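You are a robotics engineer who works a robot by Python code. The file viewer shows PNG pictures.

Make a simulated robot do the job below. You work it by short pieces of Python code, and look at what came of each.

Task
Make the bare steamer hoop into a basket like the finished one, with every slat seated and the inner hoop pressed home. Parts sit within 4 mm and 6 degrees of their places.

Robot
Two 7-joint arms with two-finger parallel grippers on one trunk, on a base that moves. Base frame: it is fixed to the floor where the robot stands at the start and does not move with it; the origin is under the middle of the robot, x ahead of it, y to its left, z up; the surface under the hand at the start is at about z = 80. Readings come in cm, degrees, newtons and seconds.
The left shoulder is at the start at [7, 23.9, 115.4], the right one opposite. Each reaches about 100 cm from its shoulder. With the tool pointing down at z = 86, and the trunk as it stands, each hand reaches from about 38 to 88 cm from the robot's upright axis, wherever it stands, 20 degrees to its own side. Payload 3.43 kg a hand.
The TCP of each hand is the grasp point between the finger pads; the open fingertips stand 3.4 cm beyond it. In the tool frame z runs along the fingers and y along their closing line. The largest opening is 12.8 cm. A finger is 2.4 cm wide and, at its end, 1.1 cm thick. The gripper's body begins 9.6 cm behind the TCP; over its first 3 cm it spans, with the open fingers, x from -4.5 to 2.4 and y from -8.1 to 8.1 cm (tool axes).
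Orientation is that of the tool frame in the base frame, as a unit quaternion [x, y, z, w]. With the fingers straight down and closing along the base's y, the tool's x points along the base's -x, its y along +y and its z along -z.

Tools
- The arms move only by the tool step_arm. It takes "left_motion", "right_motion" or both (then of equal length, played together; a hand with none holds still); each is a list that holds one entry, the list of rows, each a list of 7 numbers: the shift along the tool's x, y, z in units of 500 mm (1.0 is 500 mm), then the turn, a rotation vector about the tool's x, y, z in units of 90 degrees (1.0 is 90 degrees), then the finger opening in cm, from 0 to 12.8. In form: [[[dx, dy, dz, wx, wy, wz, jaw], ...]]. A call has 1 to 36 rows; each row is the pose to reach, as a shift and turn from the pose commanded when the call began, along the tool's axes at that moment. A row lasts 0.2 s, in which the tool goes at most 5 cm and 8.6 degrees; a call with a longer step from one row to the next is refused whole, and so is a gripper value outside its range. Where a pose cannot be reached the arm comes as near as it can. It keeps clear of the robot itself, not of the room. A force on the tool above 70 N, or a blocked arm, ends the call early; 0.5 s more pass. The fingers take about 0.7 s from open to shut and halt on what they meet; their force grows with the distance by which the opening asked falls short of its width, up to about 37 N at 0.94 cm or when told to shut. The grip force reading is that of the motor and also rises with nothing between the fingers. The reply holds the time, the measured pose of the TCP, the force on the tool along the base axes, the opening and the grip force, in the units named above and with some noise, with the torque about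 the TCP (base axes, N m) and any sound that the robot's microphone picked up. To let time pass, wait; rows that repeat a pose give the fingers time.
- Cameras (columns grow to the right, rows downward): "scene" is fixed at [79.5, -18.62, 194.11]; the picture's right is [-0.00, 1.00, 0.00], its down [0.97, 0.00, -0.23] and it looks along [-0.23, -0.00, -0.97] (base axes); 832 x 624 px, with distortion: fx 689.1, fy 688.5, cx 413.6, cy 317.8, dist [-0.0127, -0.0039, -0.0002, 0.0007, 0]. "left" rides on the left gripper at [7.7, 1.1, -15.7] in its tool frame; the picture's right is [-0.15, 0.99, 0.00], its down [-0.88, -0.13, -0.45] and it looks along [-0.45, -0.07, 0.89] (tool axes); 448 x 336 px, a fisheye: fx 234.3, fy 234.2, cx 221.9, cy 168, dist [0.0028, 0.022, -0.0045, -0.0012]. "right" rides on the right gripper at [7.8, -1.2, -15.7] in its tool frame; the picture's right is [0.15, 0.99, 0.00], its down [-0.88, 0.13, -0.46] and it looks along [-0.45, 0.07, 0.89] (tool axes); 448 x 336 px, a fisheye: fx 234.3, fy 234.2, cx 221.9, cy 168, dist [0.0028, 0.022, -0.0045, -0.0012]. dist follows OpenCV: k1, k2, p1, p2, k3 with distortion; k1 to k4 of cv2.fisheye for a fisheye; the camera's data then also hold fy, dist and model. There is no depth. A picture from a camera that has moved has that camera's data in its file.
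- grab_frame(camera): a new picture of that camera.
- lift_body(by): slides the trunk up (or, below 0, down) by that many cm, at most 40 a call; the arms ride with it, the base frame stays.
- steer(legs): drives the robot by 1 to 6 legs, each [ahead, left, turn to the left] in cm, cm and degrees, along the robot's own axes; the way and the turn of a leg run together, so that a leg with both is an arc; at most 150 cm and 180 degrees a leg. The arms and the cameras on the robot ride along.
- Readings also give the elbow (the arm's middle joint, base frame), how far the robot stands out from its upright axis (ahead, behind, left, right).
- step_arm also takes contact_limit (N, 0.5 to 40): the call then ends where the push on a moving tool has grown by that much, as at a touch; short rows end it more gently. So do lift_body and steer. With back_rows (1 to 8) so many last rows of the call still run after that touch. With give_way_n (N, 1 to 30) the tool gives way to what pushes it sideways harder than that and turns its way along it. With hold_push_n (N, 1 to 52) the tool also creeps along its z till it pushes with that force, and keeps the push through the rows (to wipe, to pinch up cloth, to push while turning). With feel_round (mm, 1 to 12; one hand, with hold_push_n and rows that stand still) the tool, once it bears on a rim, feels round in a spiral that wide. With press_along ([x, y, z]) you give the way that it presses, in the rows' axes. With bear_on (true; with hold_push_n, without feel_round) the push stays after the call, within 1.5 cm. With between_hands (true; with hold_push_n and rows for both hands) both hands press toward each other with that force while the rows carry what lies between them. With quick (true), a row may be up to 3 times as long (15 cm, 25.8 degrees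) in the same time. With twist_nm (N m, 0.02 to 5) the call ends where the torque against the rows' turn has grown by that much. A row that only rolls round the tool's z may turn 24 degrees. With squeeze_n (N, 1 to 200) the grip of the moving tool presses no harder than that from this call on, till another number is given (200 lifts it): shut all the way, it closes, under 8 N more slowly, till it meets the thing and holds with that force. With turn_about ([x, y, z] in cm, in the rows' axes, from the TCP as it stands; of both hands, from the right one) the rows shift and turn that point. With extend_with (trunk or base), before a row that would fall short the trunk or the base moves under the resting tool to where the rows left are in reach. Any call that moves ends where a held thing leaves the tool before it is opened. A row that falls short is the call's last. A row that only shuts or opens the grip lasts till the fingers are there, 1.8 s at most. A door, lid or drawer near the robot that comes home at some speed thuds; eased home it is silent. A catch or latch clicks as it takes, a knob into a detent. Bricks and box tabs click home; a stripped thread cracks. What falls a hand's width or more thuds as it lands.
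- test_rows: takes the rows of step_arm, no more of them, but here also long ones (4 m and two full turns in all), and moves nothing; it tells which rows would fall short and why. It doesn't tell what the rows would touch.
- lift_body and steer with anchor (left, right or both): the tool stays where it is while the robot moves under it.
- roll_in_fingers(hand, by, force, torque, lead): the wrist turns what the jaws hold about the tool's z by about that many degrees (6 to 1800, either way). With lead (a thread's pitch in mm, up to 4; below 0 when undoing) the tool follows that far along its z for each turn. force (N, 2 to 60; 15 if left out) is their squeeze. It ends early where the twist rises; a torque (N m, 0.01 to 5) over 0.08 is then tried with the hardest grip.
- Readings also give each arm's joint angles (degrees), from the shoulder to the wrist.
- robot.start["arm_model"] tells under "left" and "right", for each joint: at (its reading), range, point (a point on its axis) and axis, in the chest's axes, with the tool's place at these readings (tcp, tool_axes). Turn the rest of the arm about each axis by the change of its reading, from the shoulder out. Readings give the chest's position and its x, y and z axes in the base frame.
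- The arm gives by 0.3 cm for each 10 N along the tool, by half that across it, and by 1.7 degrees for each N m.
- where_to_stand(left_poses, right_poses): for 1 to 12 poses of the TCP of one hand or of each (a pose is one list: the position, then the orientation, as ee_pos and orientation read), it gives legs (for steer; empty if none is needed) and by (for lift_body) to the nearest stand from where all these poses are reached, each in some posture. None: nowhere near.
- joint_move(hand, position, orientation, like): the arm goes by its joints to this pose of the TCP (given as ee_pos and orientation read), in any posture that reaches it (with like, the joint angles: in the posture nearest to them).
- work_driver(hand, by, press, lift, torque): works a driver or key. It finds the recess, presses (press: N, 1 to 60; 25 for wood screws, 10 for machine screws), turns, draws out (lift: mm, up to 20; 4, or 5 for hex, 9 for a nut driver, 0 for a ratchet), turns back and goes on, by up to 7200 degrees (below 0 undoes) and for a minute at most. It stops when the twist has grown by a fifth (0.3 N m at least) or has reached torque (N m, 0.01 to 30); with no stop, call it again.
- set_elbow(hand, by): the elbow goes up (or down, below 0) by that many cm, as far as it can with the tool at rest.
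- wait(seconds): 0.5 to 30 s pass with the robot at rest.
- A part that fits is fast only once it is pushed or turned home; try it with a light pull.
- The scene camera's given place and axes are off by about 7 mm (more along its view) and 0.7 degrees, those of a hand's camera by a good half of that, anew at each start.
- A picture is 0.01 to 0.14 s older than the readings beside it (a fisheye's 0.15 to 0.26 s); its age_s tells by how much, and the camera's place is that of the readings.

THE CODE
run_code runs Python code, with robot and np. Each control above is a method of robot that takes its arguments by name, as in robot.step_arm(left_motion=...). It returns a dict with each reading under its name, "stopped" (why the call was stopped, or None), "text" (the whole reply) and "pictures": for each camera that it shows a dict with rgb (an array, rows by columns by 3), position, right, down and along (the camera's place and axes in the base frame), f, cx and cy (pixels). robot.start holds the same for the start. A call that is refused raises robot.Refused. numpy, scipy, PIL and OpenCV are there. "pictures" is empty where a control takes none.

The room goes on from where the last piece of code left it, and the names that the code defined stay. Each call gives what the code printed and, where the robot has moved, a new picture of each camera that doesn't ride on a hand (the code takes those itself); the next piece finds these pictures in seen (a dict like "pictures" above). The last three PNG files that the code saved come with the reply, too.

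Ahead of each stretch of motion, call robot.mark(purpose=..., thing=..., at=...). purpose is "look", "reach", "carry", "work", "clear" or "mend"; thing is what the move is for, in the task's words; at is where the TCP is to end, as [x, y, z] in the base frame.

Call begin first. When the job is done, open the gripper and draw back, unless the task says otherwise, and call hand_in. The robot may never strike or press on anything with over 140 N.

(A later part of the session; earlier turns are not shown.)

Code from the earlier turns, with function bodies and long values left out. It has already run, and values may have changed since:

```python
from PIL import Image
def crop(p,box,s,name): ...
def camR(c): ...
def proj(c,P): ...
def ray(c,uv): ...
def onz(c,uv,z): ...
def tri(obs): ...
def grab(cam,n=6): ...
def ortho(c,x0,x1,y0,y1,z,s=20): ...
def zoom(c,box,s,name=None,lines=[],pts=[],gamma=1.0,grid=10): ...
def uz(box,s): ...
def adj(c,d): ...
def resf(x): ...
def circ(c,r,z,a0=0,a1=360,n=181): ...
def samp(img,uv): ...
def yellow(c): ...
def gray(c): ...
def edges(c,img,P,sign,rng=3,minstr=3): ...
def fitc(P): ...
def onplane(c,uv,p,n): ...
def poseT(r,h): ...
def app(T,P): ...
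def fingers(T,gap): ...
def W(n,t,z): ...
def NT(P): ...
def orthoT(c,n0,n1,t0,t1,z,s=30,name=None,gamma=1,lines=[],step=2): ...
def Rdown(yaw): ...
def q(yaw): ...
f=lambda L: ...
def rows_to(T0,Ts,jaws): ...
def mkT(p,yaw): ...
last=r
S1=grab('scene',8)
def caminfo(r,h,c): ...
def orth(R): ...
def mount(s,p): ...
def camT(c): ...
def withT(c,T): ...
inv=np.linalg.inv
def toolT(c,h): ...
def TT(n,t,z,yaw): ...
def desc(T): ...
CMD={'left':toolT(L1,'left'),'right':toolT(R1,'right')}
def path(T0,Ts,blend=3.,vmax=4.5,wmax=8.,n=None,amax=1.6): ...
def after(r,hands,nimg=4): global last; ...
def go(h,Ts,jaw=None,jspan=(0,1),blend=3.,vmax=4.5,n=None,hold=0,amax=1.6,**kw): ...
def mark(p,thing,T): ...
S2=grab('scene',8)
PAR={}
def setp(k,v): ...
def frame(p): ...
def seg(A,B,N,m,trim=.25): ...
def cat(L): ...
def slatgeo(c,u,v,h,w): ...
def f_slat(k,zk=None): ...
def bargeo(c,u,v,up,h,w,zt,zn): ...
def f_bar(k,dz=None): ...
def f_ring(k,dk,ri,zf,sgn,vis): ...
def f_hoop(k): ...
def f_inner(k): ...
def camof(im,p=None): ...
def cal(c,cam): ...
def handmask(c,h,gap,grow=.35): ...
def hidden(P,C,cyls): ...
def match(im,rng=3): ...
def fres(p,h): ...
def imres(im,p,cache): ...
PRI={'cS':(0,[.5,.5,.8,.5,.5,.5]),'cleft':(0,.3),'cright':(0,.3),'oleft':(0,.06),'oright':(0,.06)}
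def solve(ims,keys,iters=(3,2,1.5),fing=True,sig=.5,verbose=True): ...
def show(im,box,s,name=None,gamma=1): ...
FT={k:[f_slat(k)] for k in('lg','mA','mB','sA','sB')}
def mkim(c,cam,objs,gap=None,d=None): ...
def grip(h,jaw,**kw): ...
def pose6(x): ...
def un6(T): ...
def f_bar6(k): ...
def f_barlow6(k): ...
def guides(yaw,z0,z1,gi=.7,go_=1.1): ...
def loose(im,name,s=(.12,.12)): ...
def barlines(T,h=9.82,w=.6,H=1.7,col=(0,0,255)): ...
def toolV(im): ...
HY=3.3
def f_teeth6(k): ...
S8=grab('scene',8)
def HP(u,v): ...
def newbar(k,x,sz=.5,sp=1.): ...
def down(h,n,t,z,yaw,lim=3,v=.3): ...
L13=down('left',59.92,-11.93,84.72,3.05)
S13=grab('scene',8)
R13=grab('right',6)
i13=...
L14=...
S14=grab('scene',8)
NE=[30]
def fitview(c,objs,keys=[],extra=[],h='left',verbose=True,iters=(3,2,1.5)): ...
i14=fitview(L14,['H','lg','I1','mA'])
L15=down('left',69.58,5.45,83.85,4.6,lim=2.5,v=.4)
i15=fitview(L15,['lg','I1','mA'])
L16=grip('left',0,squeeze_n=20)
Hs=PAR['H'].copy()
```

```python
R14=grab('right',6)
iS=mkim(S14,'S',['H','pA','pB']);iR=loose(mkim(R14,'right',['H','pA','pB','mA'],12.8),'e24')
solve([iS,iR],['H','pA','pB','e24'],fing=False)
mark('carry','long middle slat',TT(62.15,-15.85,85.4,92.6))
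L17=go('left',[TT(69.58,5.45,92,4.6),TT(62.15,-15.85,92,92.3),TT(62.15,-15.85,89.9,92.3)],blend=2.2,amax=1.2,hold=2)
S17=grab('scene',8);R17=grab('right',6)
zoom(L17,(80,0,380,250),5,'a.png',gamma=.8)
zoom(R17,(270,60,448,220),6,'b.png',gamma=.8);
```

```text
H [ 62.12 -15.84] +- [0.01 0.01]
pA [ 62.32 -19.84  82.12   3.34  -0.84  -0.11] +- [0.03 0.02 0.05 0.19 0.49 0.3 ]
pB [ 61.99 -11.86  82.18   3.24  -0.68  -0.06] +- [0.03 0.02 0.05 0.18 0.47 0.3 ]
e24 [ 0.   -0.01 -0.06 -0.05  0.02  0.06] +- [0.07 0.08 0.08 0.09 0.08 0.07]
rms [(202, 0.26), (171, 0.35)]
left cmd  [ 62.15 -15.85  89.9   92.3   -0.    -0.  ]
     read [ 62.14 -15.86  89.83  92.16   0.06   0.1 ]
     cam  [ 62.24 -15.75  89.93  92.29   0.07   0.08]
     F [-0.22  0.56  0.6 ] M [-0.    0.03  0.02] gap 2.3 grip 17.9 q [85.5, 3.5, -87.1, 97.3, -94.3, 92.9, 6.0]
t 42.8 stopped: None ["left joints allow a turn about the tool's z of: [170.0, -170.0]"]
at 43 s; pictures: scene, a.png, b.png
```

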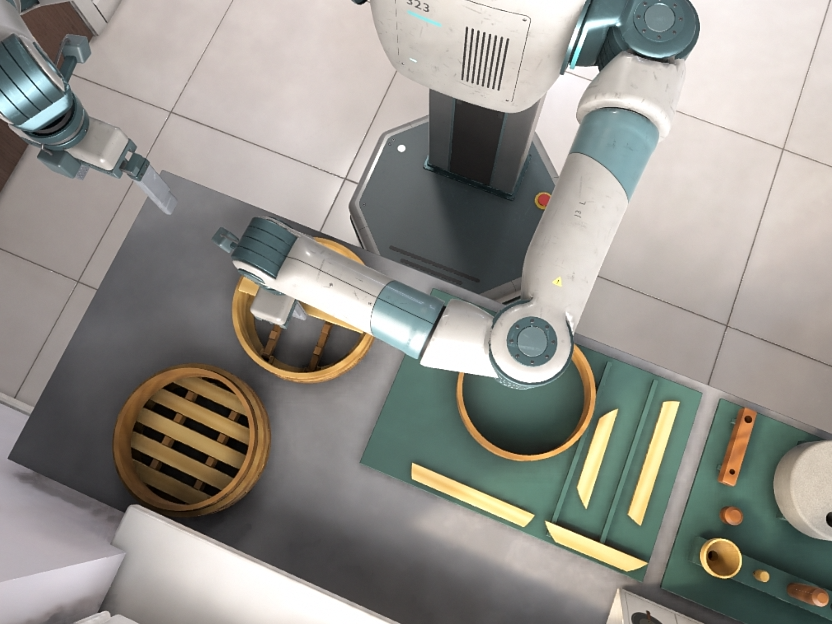

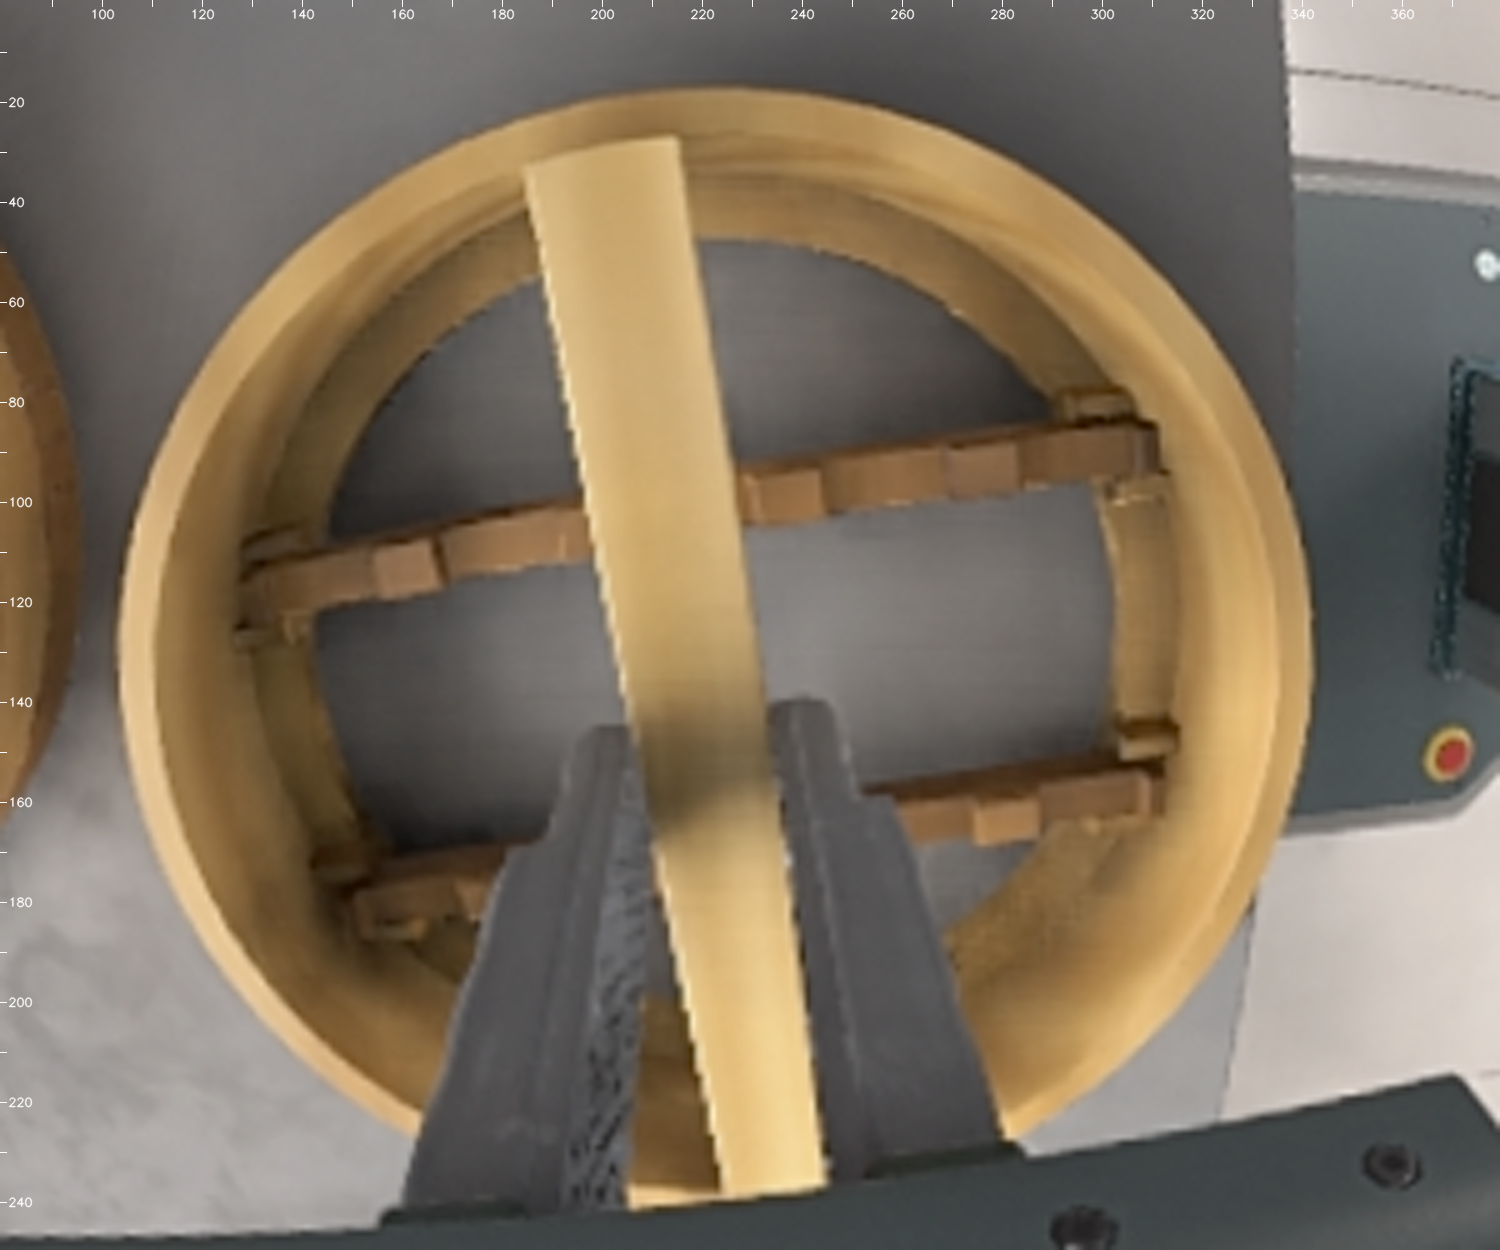

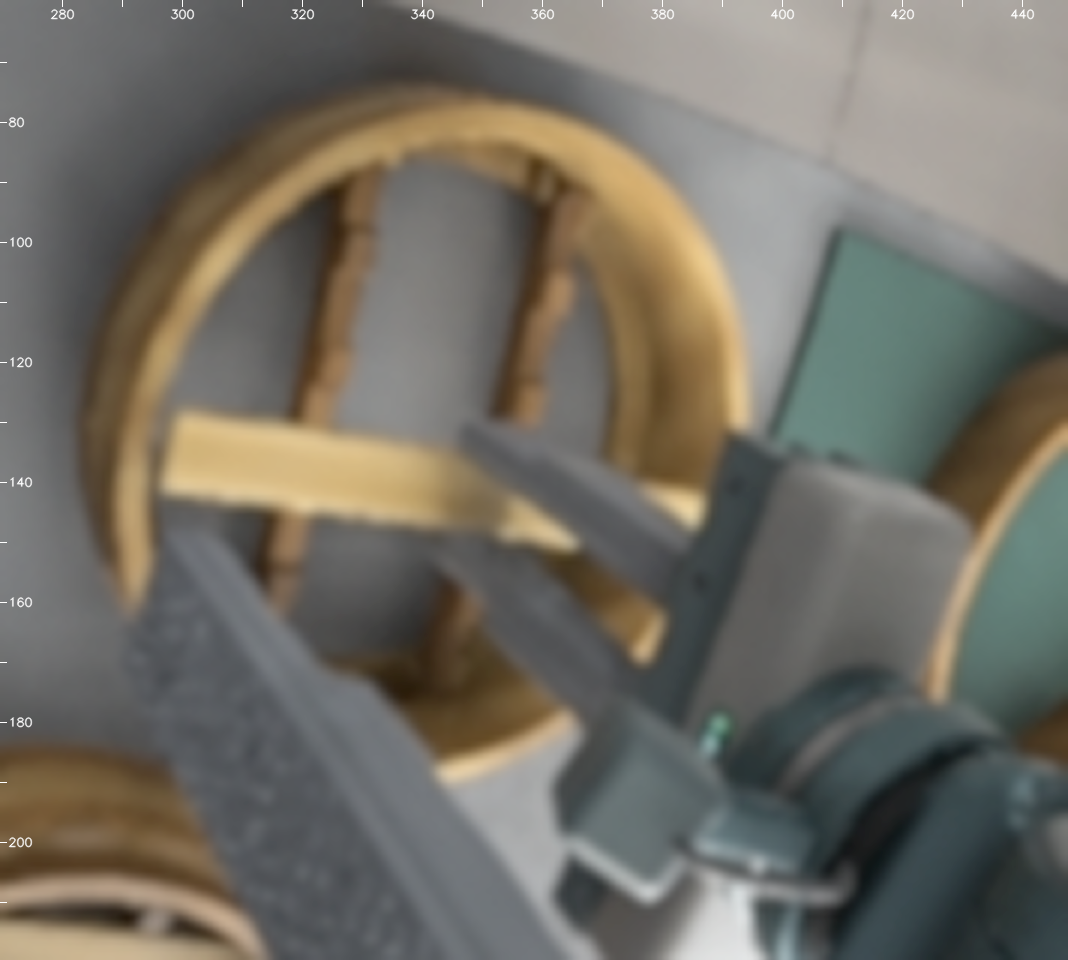

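```python
def f_slat6(k,hk,ch='R'):
    def f(p):
        T=pose6(p[k]); return slatgeo(T[:3,3],T[:3,0],T[:3,1],p[hk],p['w'][0])
    return dict(f=f,ch=ch,vis='all',k=k)
def newslat(k,hk,x,sz=.02,sp=.05,sr=.1):
    setp(k,x);PRI[k]=(PAR[k].copy(),[9,9,sz,9,sp,sr]);FT[k]=[f_slat6(k,hk)]
def slatlines(T,hk,col=(0,0,255)):
    h=PAR[hk];w=1.2
    P=[[x,-w,0] for x in np.linspace(-h[0],h[0],12)]+[[x,w,0] for x in np.linspace(h[1],-h[1],12)]
    return [(app(T,P+P[:1]),col)]
def inhand(c,k,objs):
    z=PAR['zsB' if k=='sB' else 'zs'][0]; newslat('g'+k,'h'+k[0],[*PAR[k][:2],z,PAR[k][2],0,0])
    im=fitview(c,objs+['g'+k],['g'+k]); G=inv(toolV(im))@pose6(PAR['g'+k]); print('in hand',G[:3,3],np.degrees(np.arctan2(G[1,0],-G[0,0]))); return G
Glg=inhand(L16,'lg',['I1','mA','H'])
i17=fitview(L17,['H','pA','pB'])
Ts=toolV(i17)@Glg; print('slat',un6(Ts))
B=barlines(pose6(PAR['pB']),H=1.6)+barlines(pose6(PAR['pA']),H=1.6)
orthoT(camof(i17),50,74,-28,-4,82.2,50,'a.png',gamma=.7,lines=B)
Image.fromarray(np.hstack([zoom(camof(i17),(170,10,270,250),5,lines=slatlines(Ts,'hl')),zoom(cal(S17,'S'),(225,230,385,380),8,lines=slatlines(Ts,'hl'))])).save('b.png')
```

```text
e33 [ 0.01 -0.05 -0.01 -0.03 -0.08  0.01] +- [0.02 0.02 0.02 0.07 0.06 0.03]
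glg [69.56  5.4  81.05  4.96  0.   -0.  ] +- [0.02 0.02 0.02 0.12 0.05 0.1 ]
rms [(115, 0.15)]
tool by vision [69.53  5.42 84.21  4.71 -0.09  0.17] minus cmd [  7.38  21.27  -5.69 -87.59  -0.09   0.17]
in hand [-0.02 -0.02  3.16] 0.2547936345894244
e34 [-0.05 -0.14 -0.12  0.05  0.07 -0.15] +- [0.05 0.05 0.01 0.1  0.1  0.08]
rms [(136, 0.28)]
tool by vision [ 62.25 -15.95  89.96  92.45   0.08   0.13] minus cmd [ 0.1  -0.1   0.06  0.15  0.08  0.13]
slat [ 62.26 -15.93  86.8   92.7    0.2    0.26]
at 43 s; pictures: a.png, b.png
```

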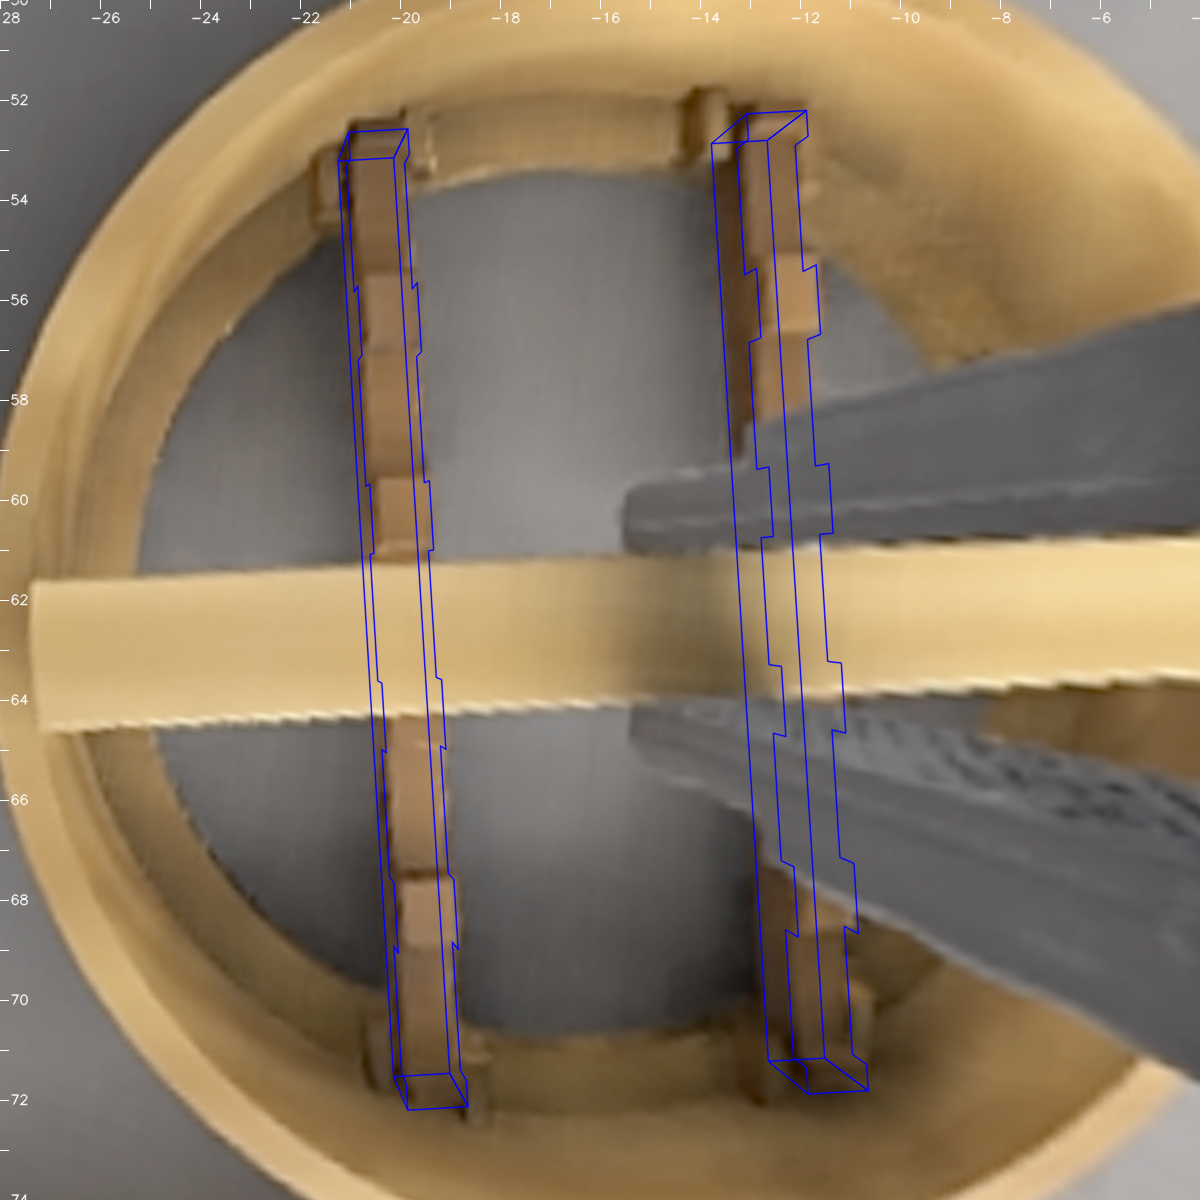

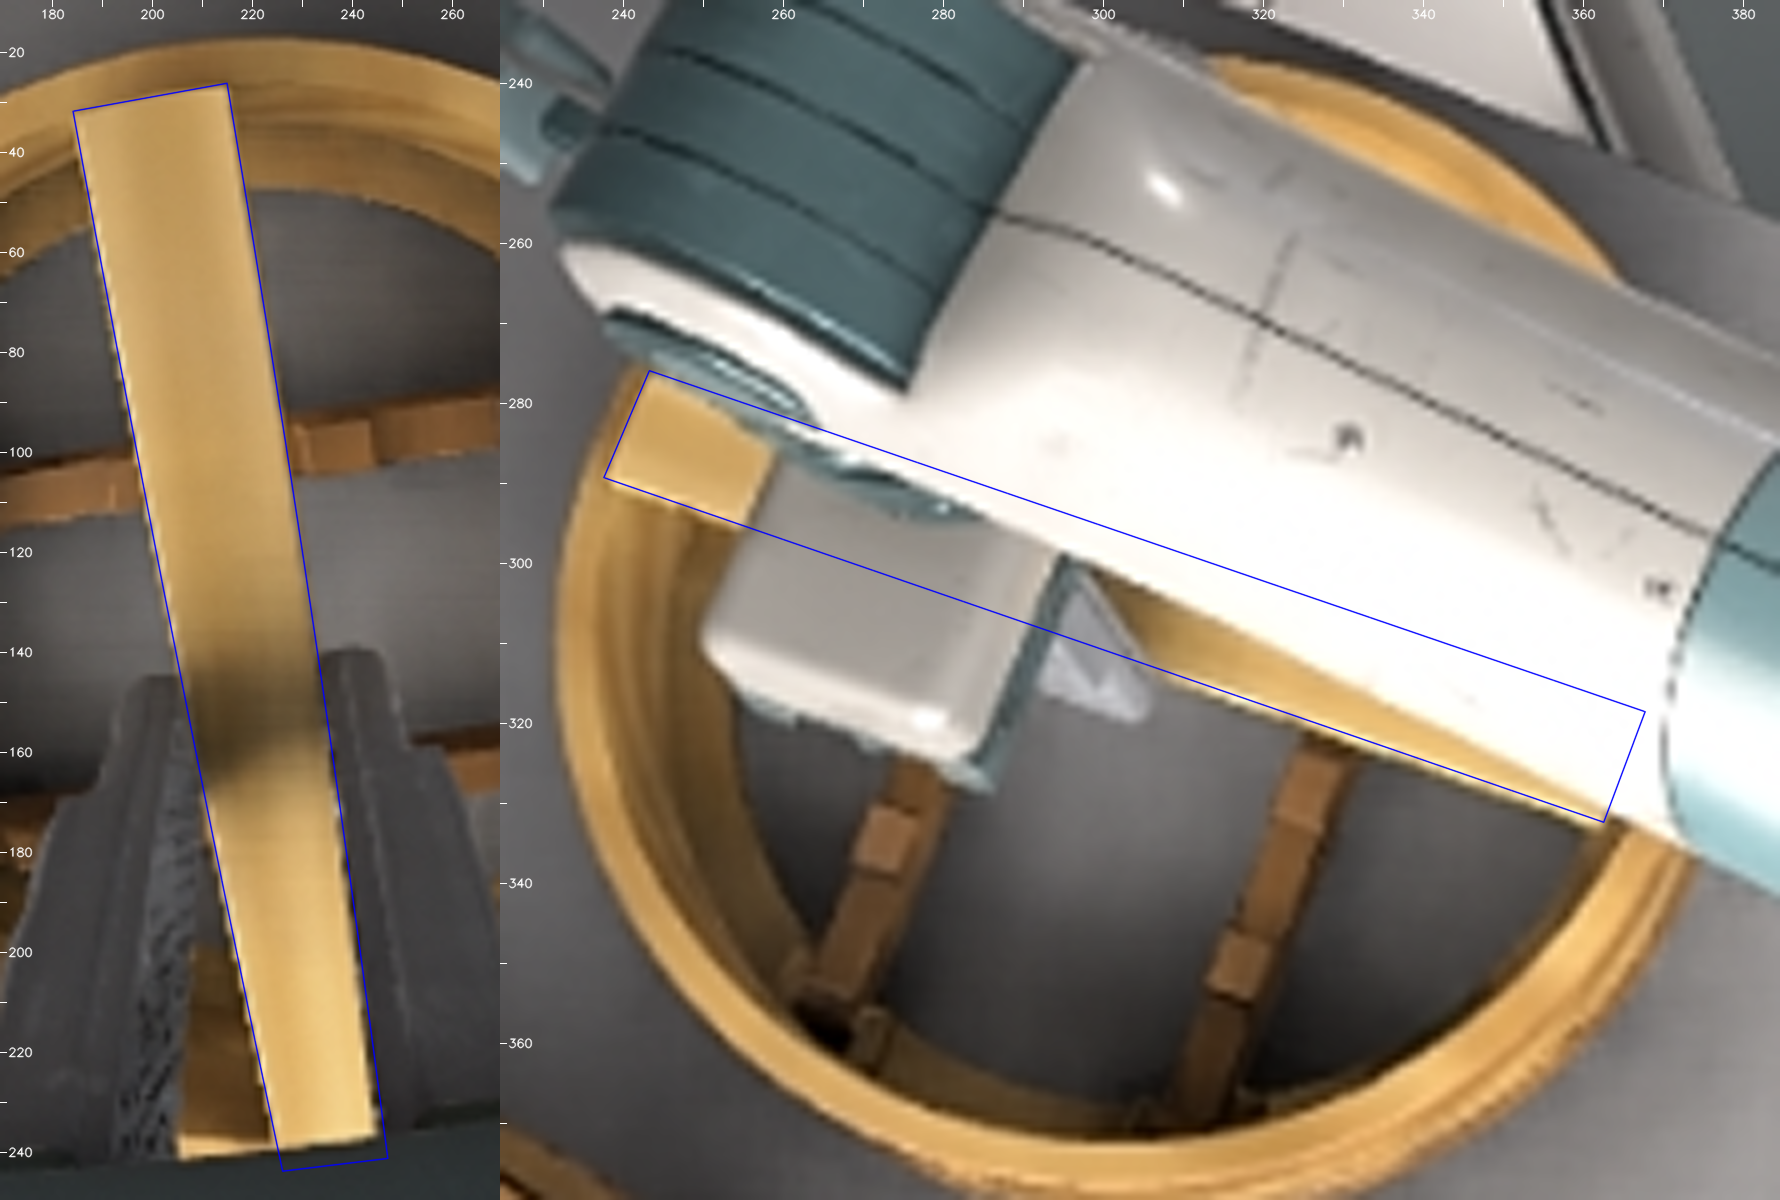

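```python
PAR['pA'][[0,2,4,5]]=[62.24,82.22,0,0];PAR['pB'][[0,2,4,5]]=[61.90,82.22,0,0]
L18=go('left',[TT(61.97,-15.76,89.5,92.2),TT(61.97,-15.76,86.1,92.2)],blend=.3,amax=.5,hold=1)
S18=grab('scene',6)
i18=fitview(L18,['H','pA','pB'])
Ts=toolV(i18)@Glg; print('slat',un6(Ts))
B=barlines(pose6(PAR['pB']),H=1.6)+barlines(pose6(PAR['pA']),H=1.6)
def dropped(T): T=T.copy();T[2,3]=82.2;return T
orthoT(camof(i18),54,70,-28,-4,82.2,60,'a.png',gamma=.7,lines=slatlines(dropped(Ts),'hl',(255,0,0)))
Image.fromarray(np.hstack([zoom(camof(i18),(170,10,270,250),5),zoom(cal(S18,'S'),(225,230,385,380),8,lines=slatlines(Ts,'hl'))])).save('b.png')
```

```text
left cmd  [ 61.97 -15.76  86.1   92.2   -0.    -0.  ]
     read [ 61.77 -15.81  86.15  92.16   0.06   0.1 ]
     cam  [ 62.05 -15.69  86.09  92.2    0.12   0.14]
     F [ 0.17  0.93 -0.4 ] M [0.01 0.03 0.  ] gap 2.3 grip 18.0 q [82.6, 3.8, -89.6, 97.4, -97.5, 90.6, 6.1]
t 44.3 stopped: None ["left joints allow a turn about the tool's z of: [170.0, -170.0]"]
e35 [-0.04 -0.06 -0.28  0.02  0.03 -0.04] +- [0.04 0.04 0.01 0.1  0.09 0.07]
rms [(140, 0.29)]
tool by vision [ 62.06 -15.87  86.31  92.24   0.13   0.16] minus cmd [ 0.09 -0.11  0.21  0.04  0.13  0.16]
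slat [ 62.06 -15.86  83.15  92.5    0.23   0.31]
at 44 s; pictures: scene, a.png, b.png
```

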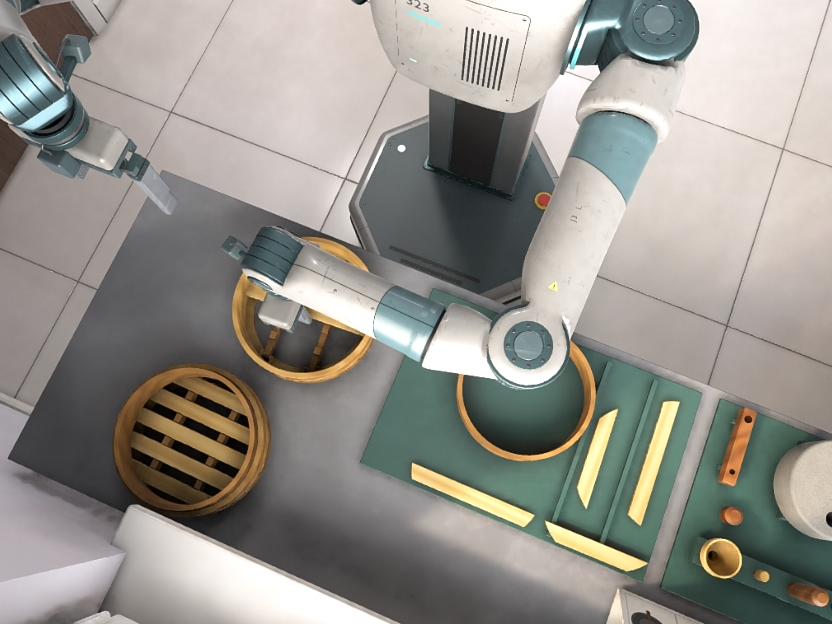

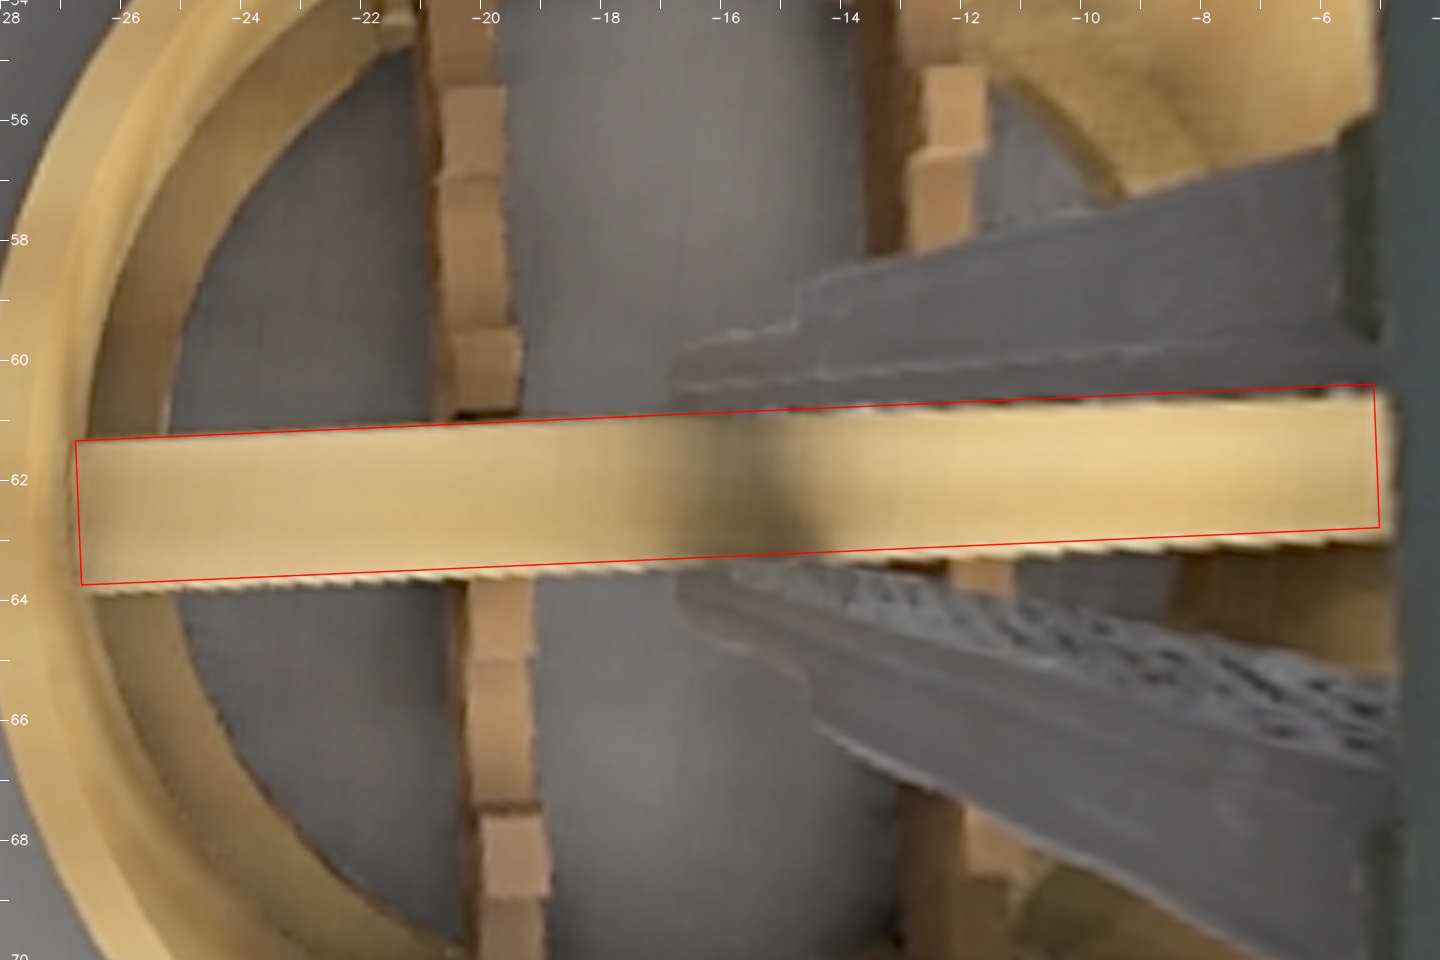

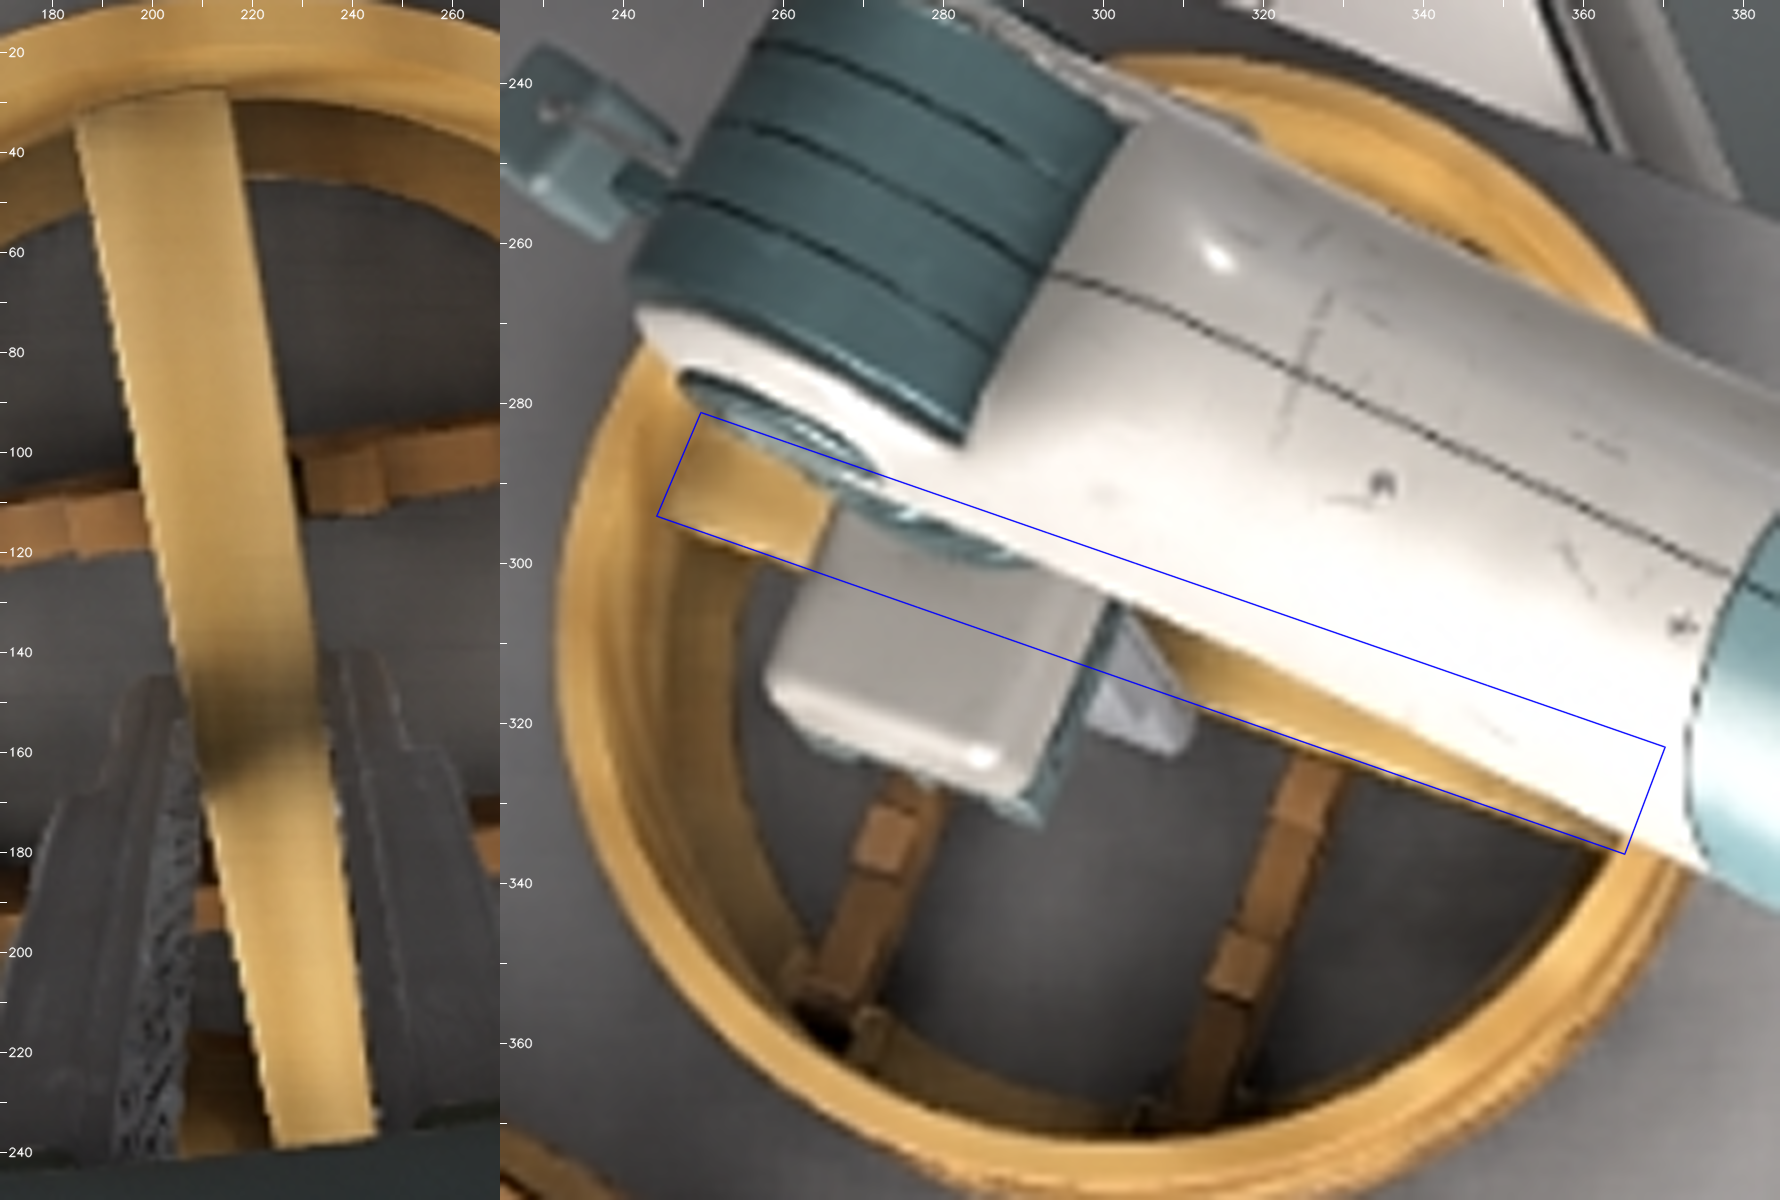

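```python
L19=down('left',61.97,-15.75,85.1,92.2,lim=2.5,v=.3)
i19=fitview(L19,['H','pA','pB'])
Ts=toolV(i19)@Glg; print('slat',un6(Ts))
zoom(camof(i19),(100,10,360,250),5,'a.png',gamma=.7);
```

```text
left cmd  [ 61.97 -15.75  85.1   92.2   -0.    -0.  ]
     read [ 61.96 -15.83  85.55  92.16  -0.    -0.  ]
     cam  [ 61.97 -15.9   85.49  92.14   0.15   0.06]
     F [-0.15  0.37  0.5 ] M [-0.02  0.02  0.06] gap 2.3 grip 17.7 q [82.2, 3.6, -89.9, 96.9, -97.9, 90.3, 5.8]
t 45.7 stopped: stopped in row 5 (left hand): the force on the tool changed by as much as was asked; the commanded pose now lies on the row's line, as far along as the tool got ["left joints allow a turn about the tool's z of: [170.0, -170.0]", "stopped in row 5 (left hand): the force on the tool changed by as much as was asked; the commanded pose now lies on the row's line, as far along as the tool got"]
e36 [-0.11  0.02 -0.13 -0.    0.03 -0.1 ] +- [0.04 0.04 0.01 0.1  0.09 0.07]
rms [(131, 0.31)]
tool by vision [ 62.07 -15.95  85.62  92.24   0.13   0.05] minus cmd [ 0.1  -0.2   0.13  0.04  0.13  0.05]
slat [ 62.07 -15.93  82.46  92.5    0.12   0.31]
at 46 s; pictures: scene, a.png
```

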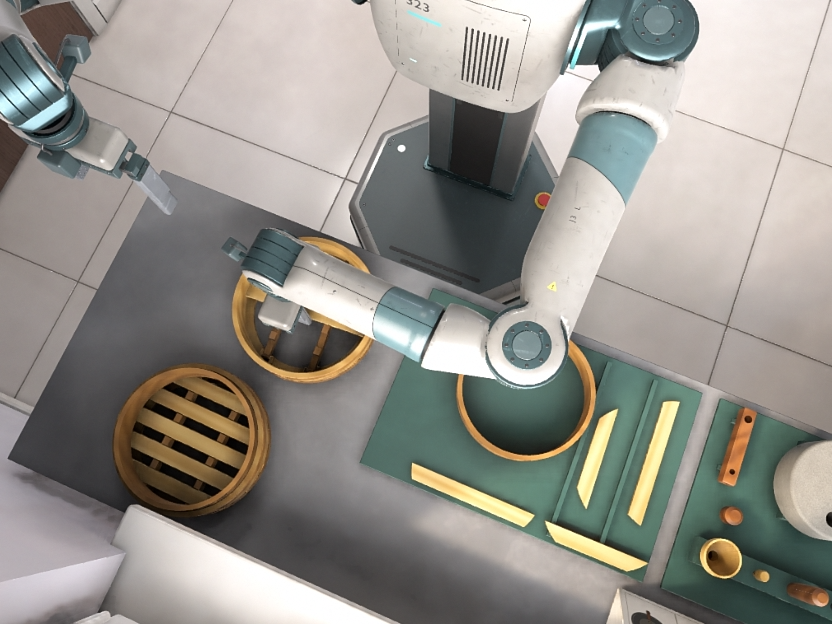

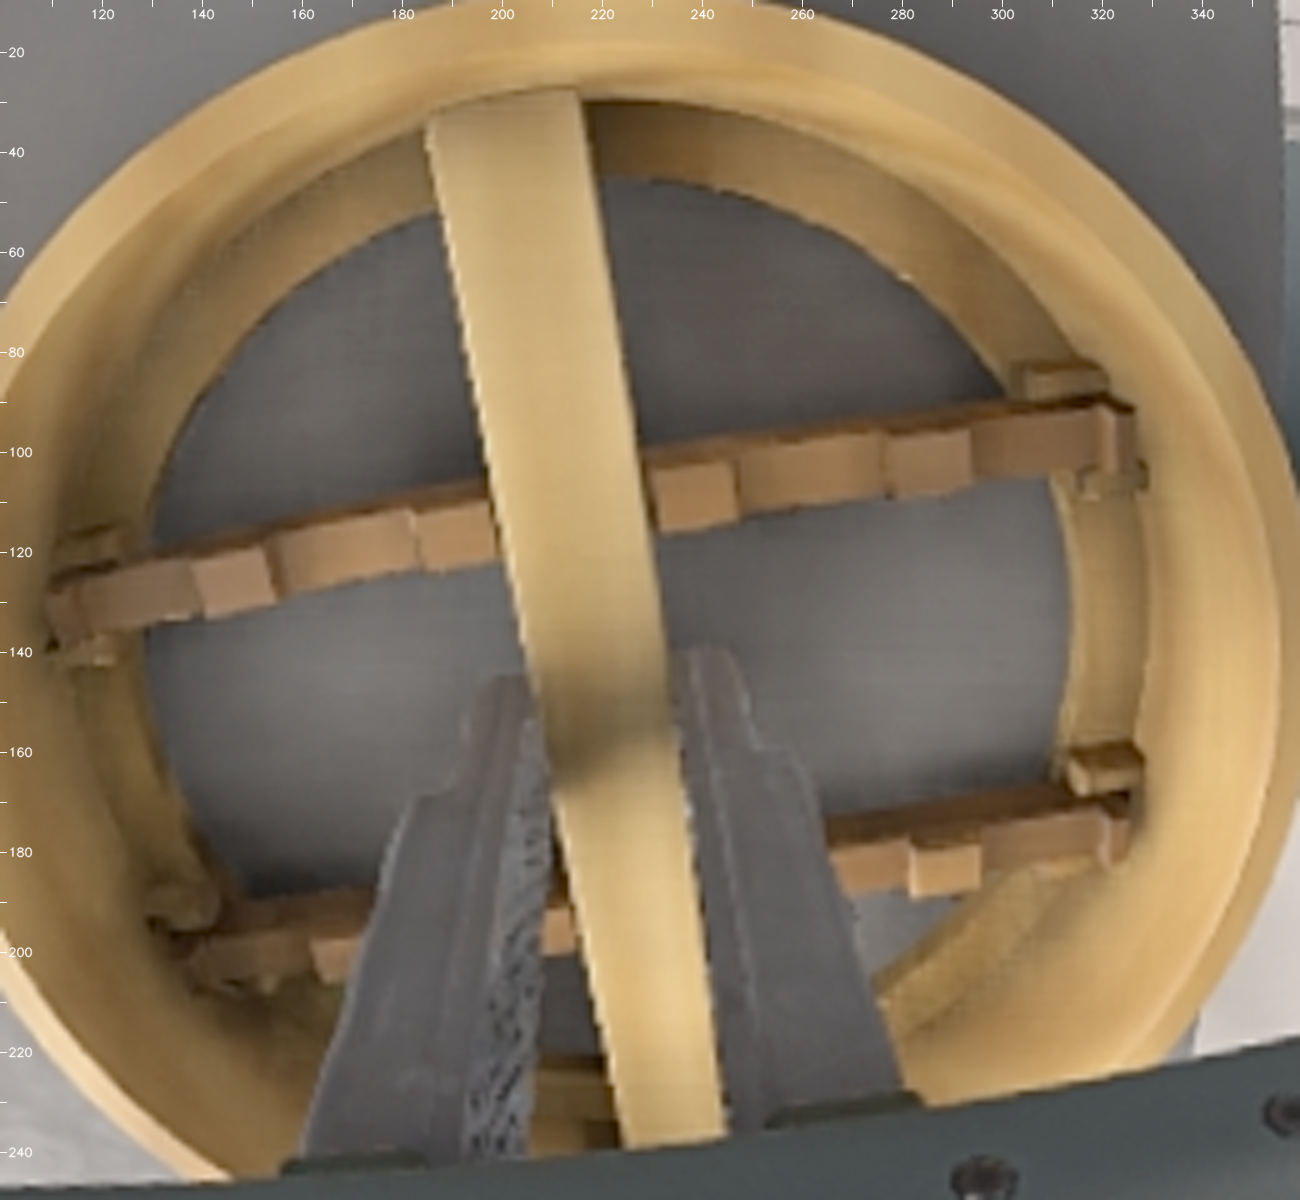

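```python
def leave_and_reach(prev,thing,k,yaw,zh=86,dn=0,dt=0,jaw=2.9):
    d=desc(CMD['left'])
    mark('clear',prev,TT(d[0],d[1],92.5,d[3])); grip('left',jaw)
    n,t=PAR[k][0]+dn,PAR[k][1]+dt
    mark('reach',thing,TT(n,t,zh-1.8,yaw))
    return go('left',[TT(d[0],d[1],93,d[3]),TT(n,t,92.5,yaw),TT(n,t,zh,yaw)],jaw=3.5,jspan=(.25,.6),blend=2.5,amax=1.2,hold=2)
L20=leave_and_reach('long middle slat','far medium slat','mA',89.1)
S20=grab('scene',8)
i20=fitview(L20,['I1','mA','sB','sA','mB'])
show(i20,(0,0,448,260),3.5,'a.png')
orthoT(cal(S20,'S'),49,76,-29,-2,82.3,40,'b.png',gamma=.6)
solve([mkim(S20,'S',['H'])],['H'],fing=False)
```

```text
left cmd  [ 61.97 -15.75  85.49  92.2   -0.    -0.  ]
     read [ 62.   -15.79  85.5   92.16  -0.22  -0.13]
     cam  [ 62.03 -15.65  85.63  92.23  -0.32  -0.06]
     F [-0.11  0.28 -0.2 ] M [0.03 0.01 0.01] gap 2.89 grip 0.0 q [82.3, 3.6, -90.1, 97.2, -98.2, 90.4, 6.2]
t 46.5 stopped: None ["left joints allow a turn about the tool's z of: [170.0, -170.0]"]
left cmd  [80.04 20.27 86.   89.1  -0.   -0.  ]
     read [80.   20.28 86.2  88.95 -0.   -0.  ]
     cam  [80.12 20.26 86.16 89.03  0.04  0.02]
     F [0.04 0.45 0.7 ] M [-0.01 -0.01  0.02] gap 3.5 grip 0.1 q [82.2, 37.3, -85.1, 83.1, -96.3, 89.1, -45.1]
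t 50.2 stopped: None ["left joints allow a turn about the tool's z of: [120.0, -220.0]"]
e37 [ 0.16 -0.04 -0.04 -0.08 -0.13 -0.06] +- [0.02 0.03 0.02 0.07 0.06 0.05]
rms [(123, 0.21)]
tool by vision [79.99 20.25 86.19 89.03 -0.12 -0.03] minus cmd [-0.04 -0.02  0.19 -0.07 -0.12 -0.03]
H [ 62.12 -15.85] +- [0.01 0.02]
rms [(76, 0.12)]
at 50 s; pictures: scene, a.png, b.png
```

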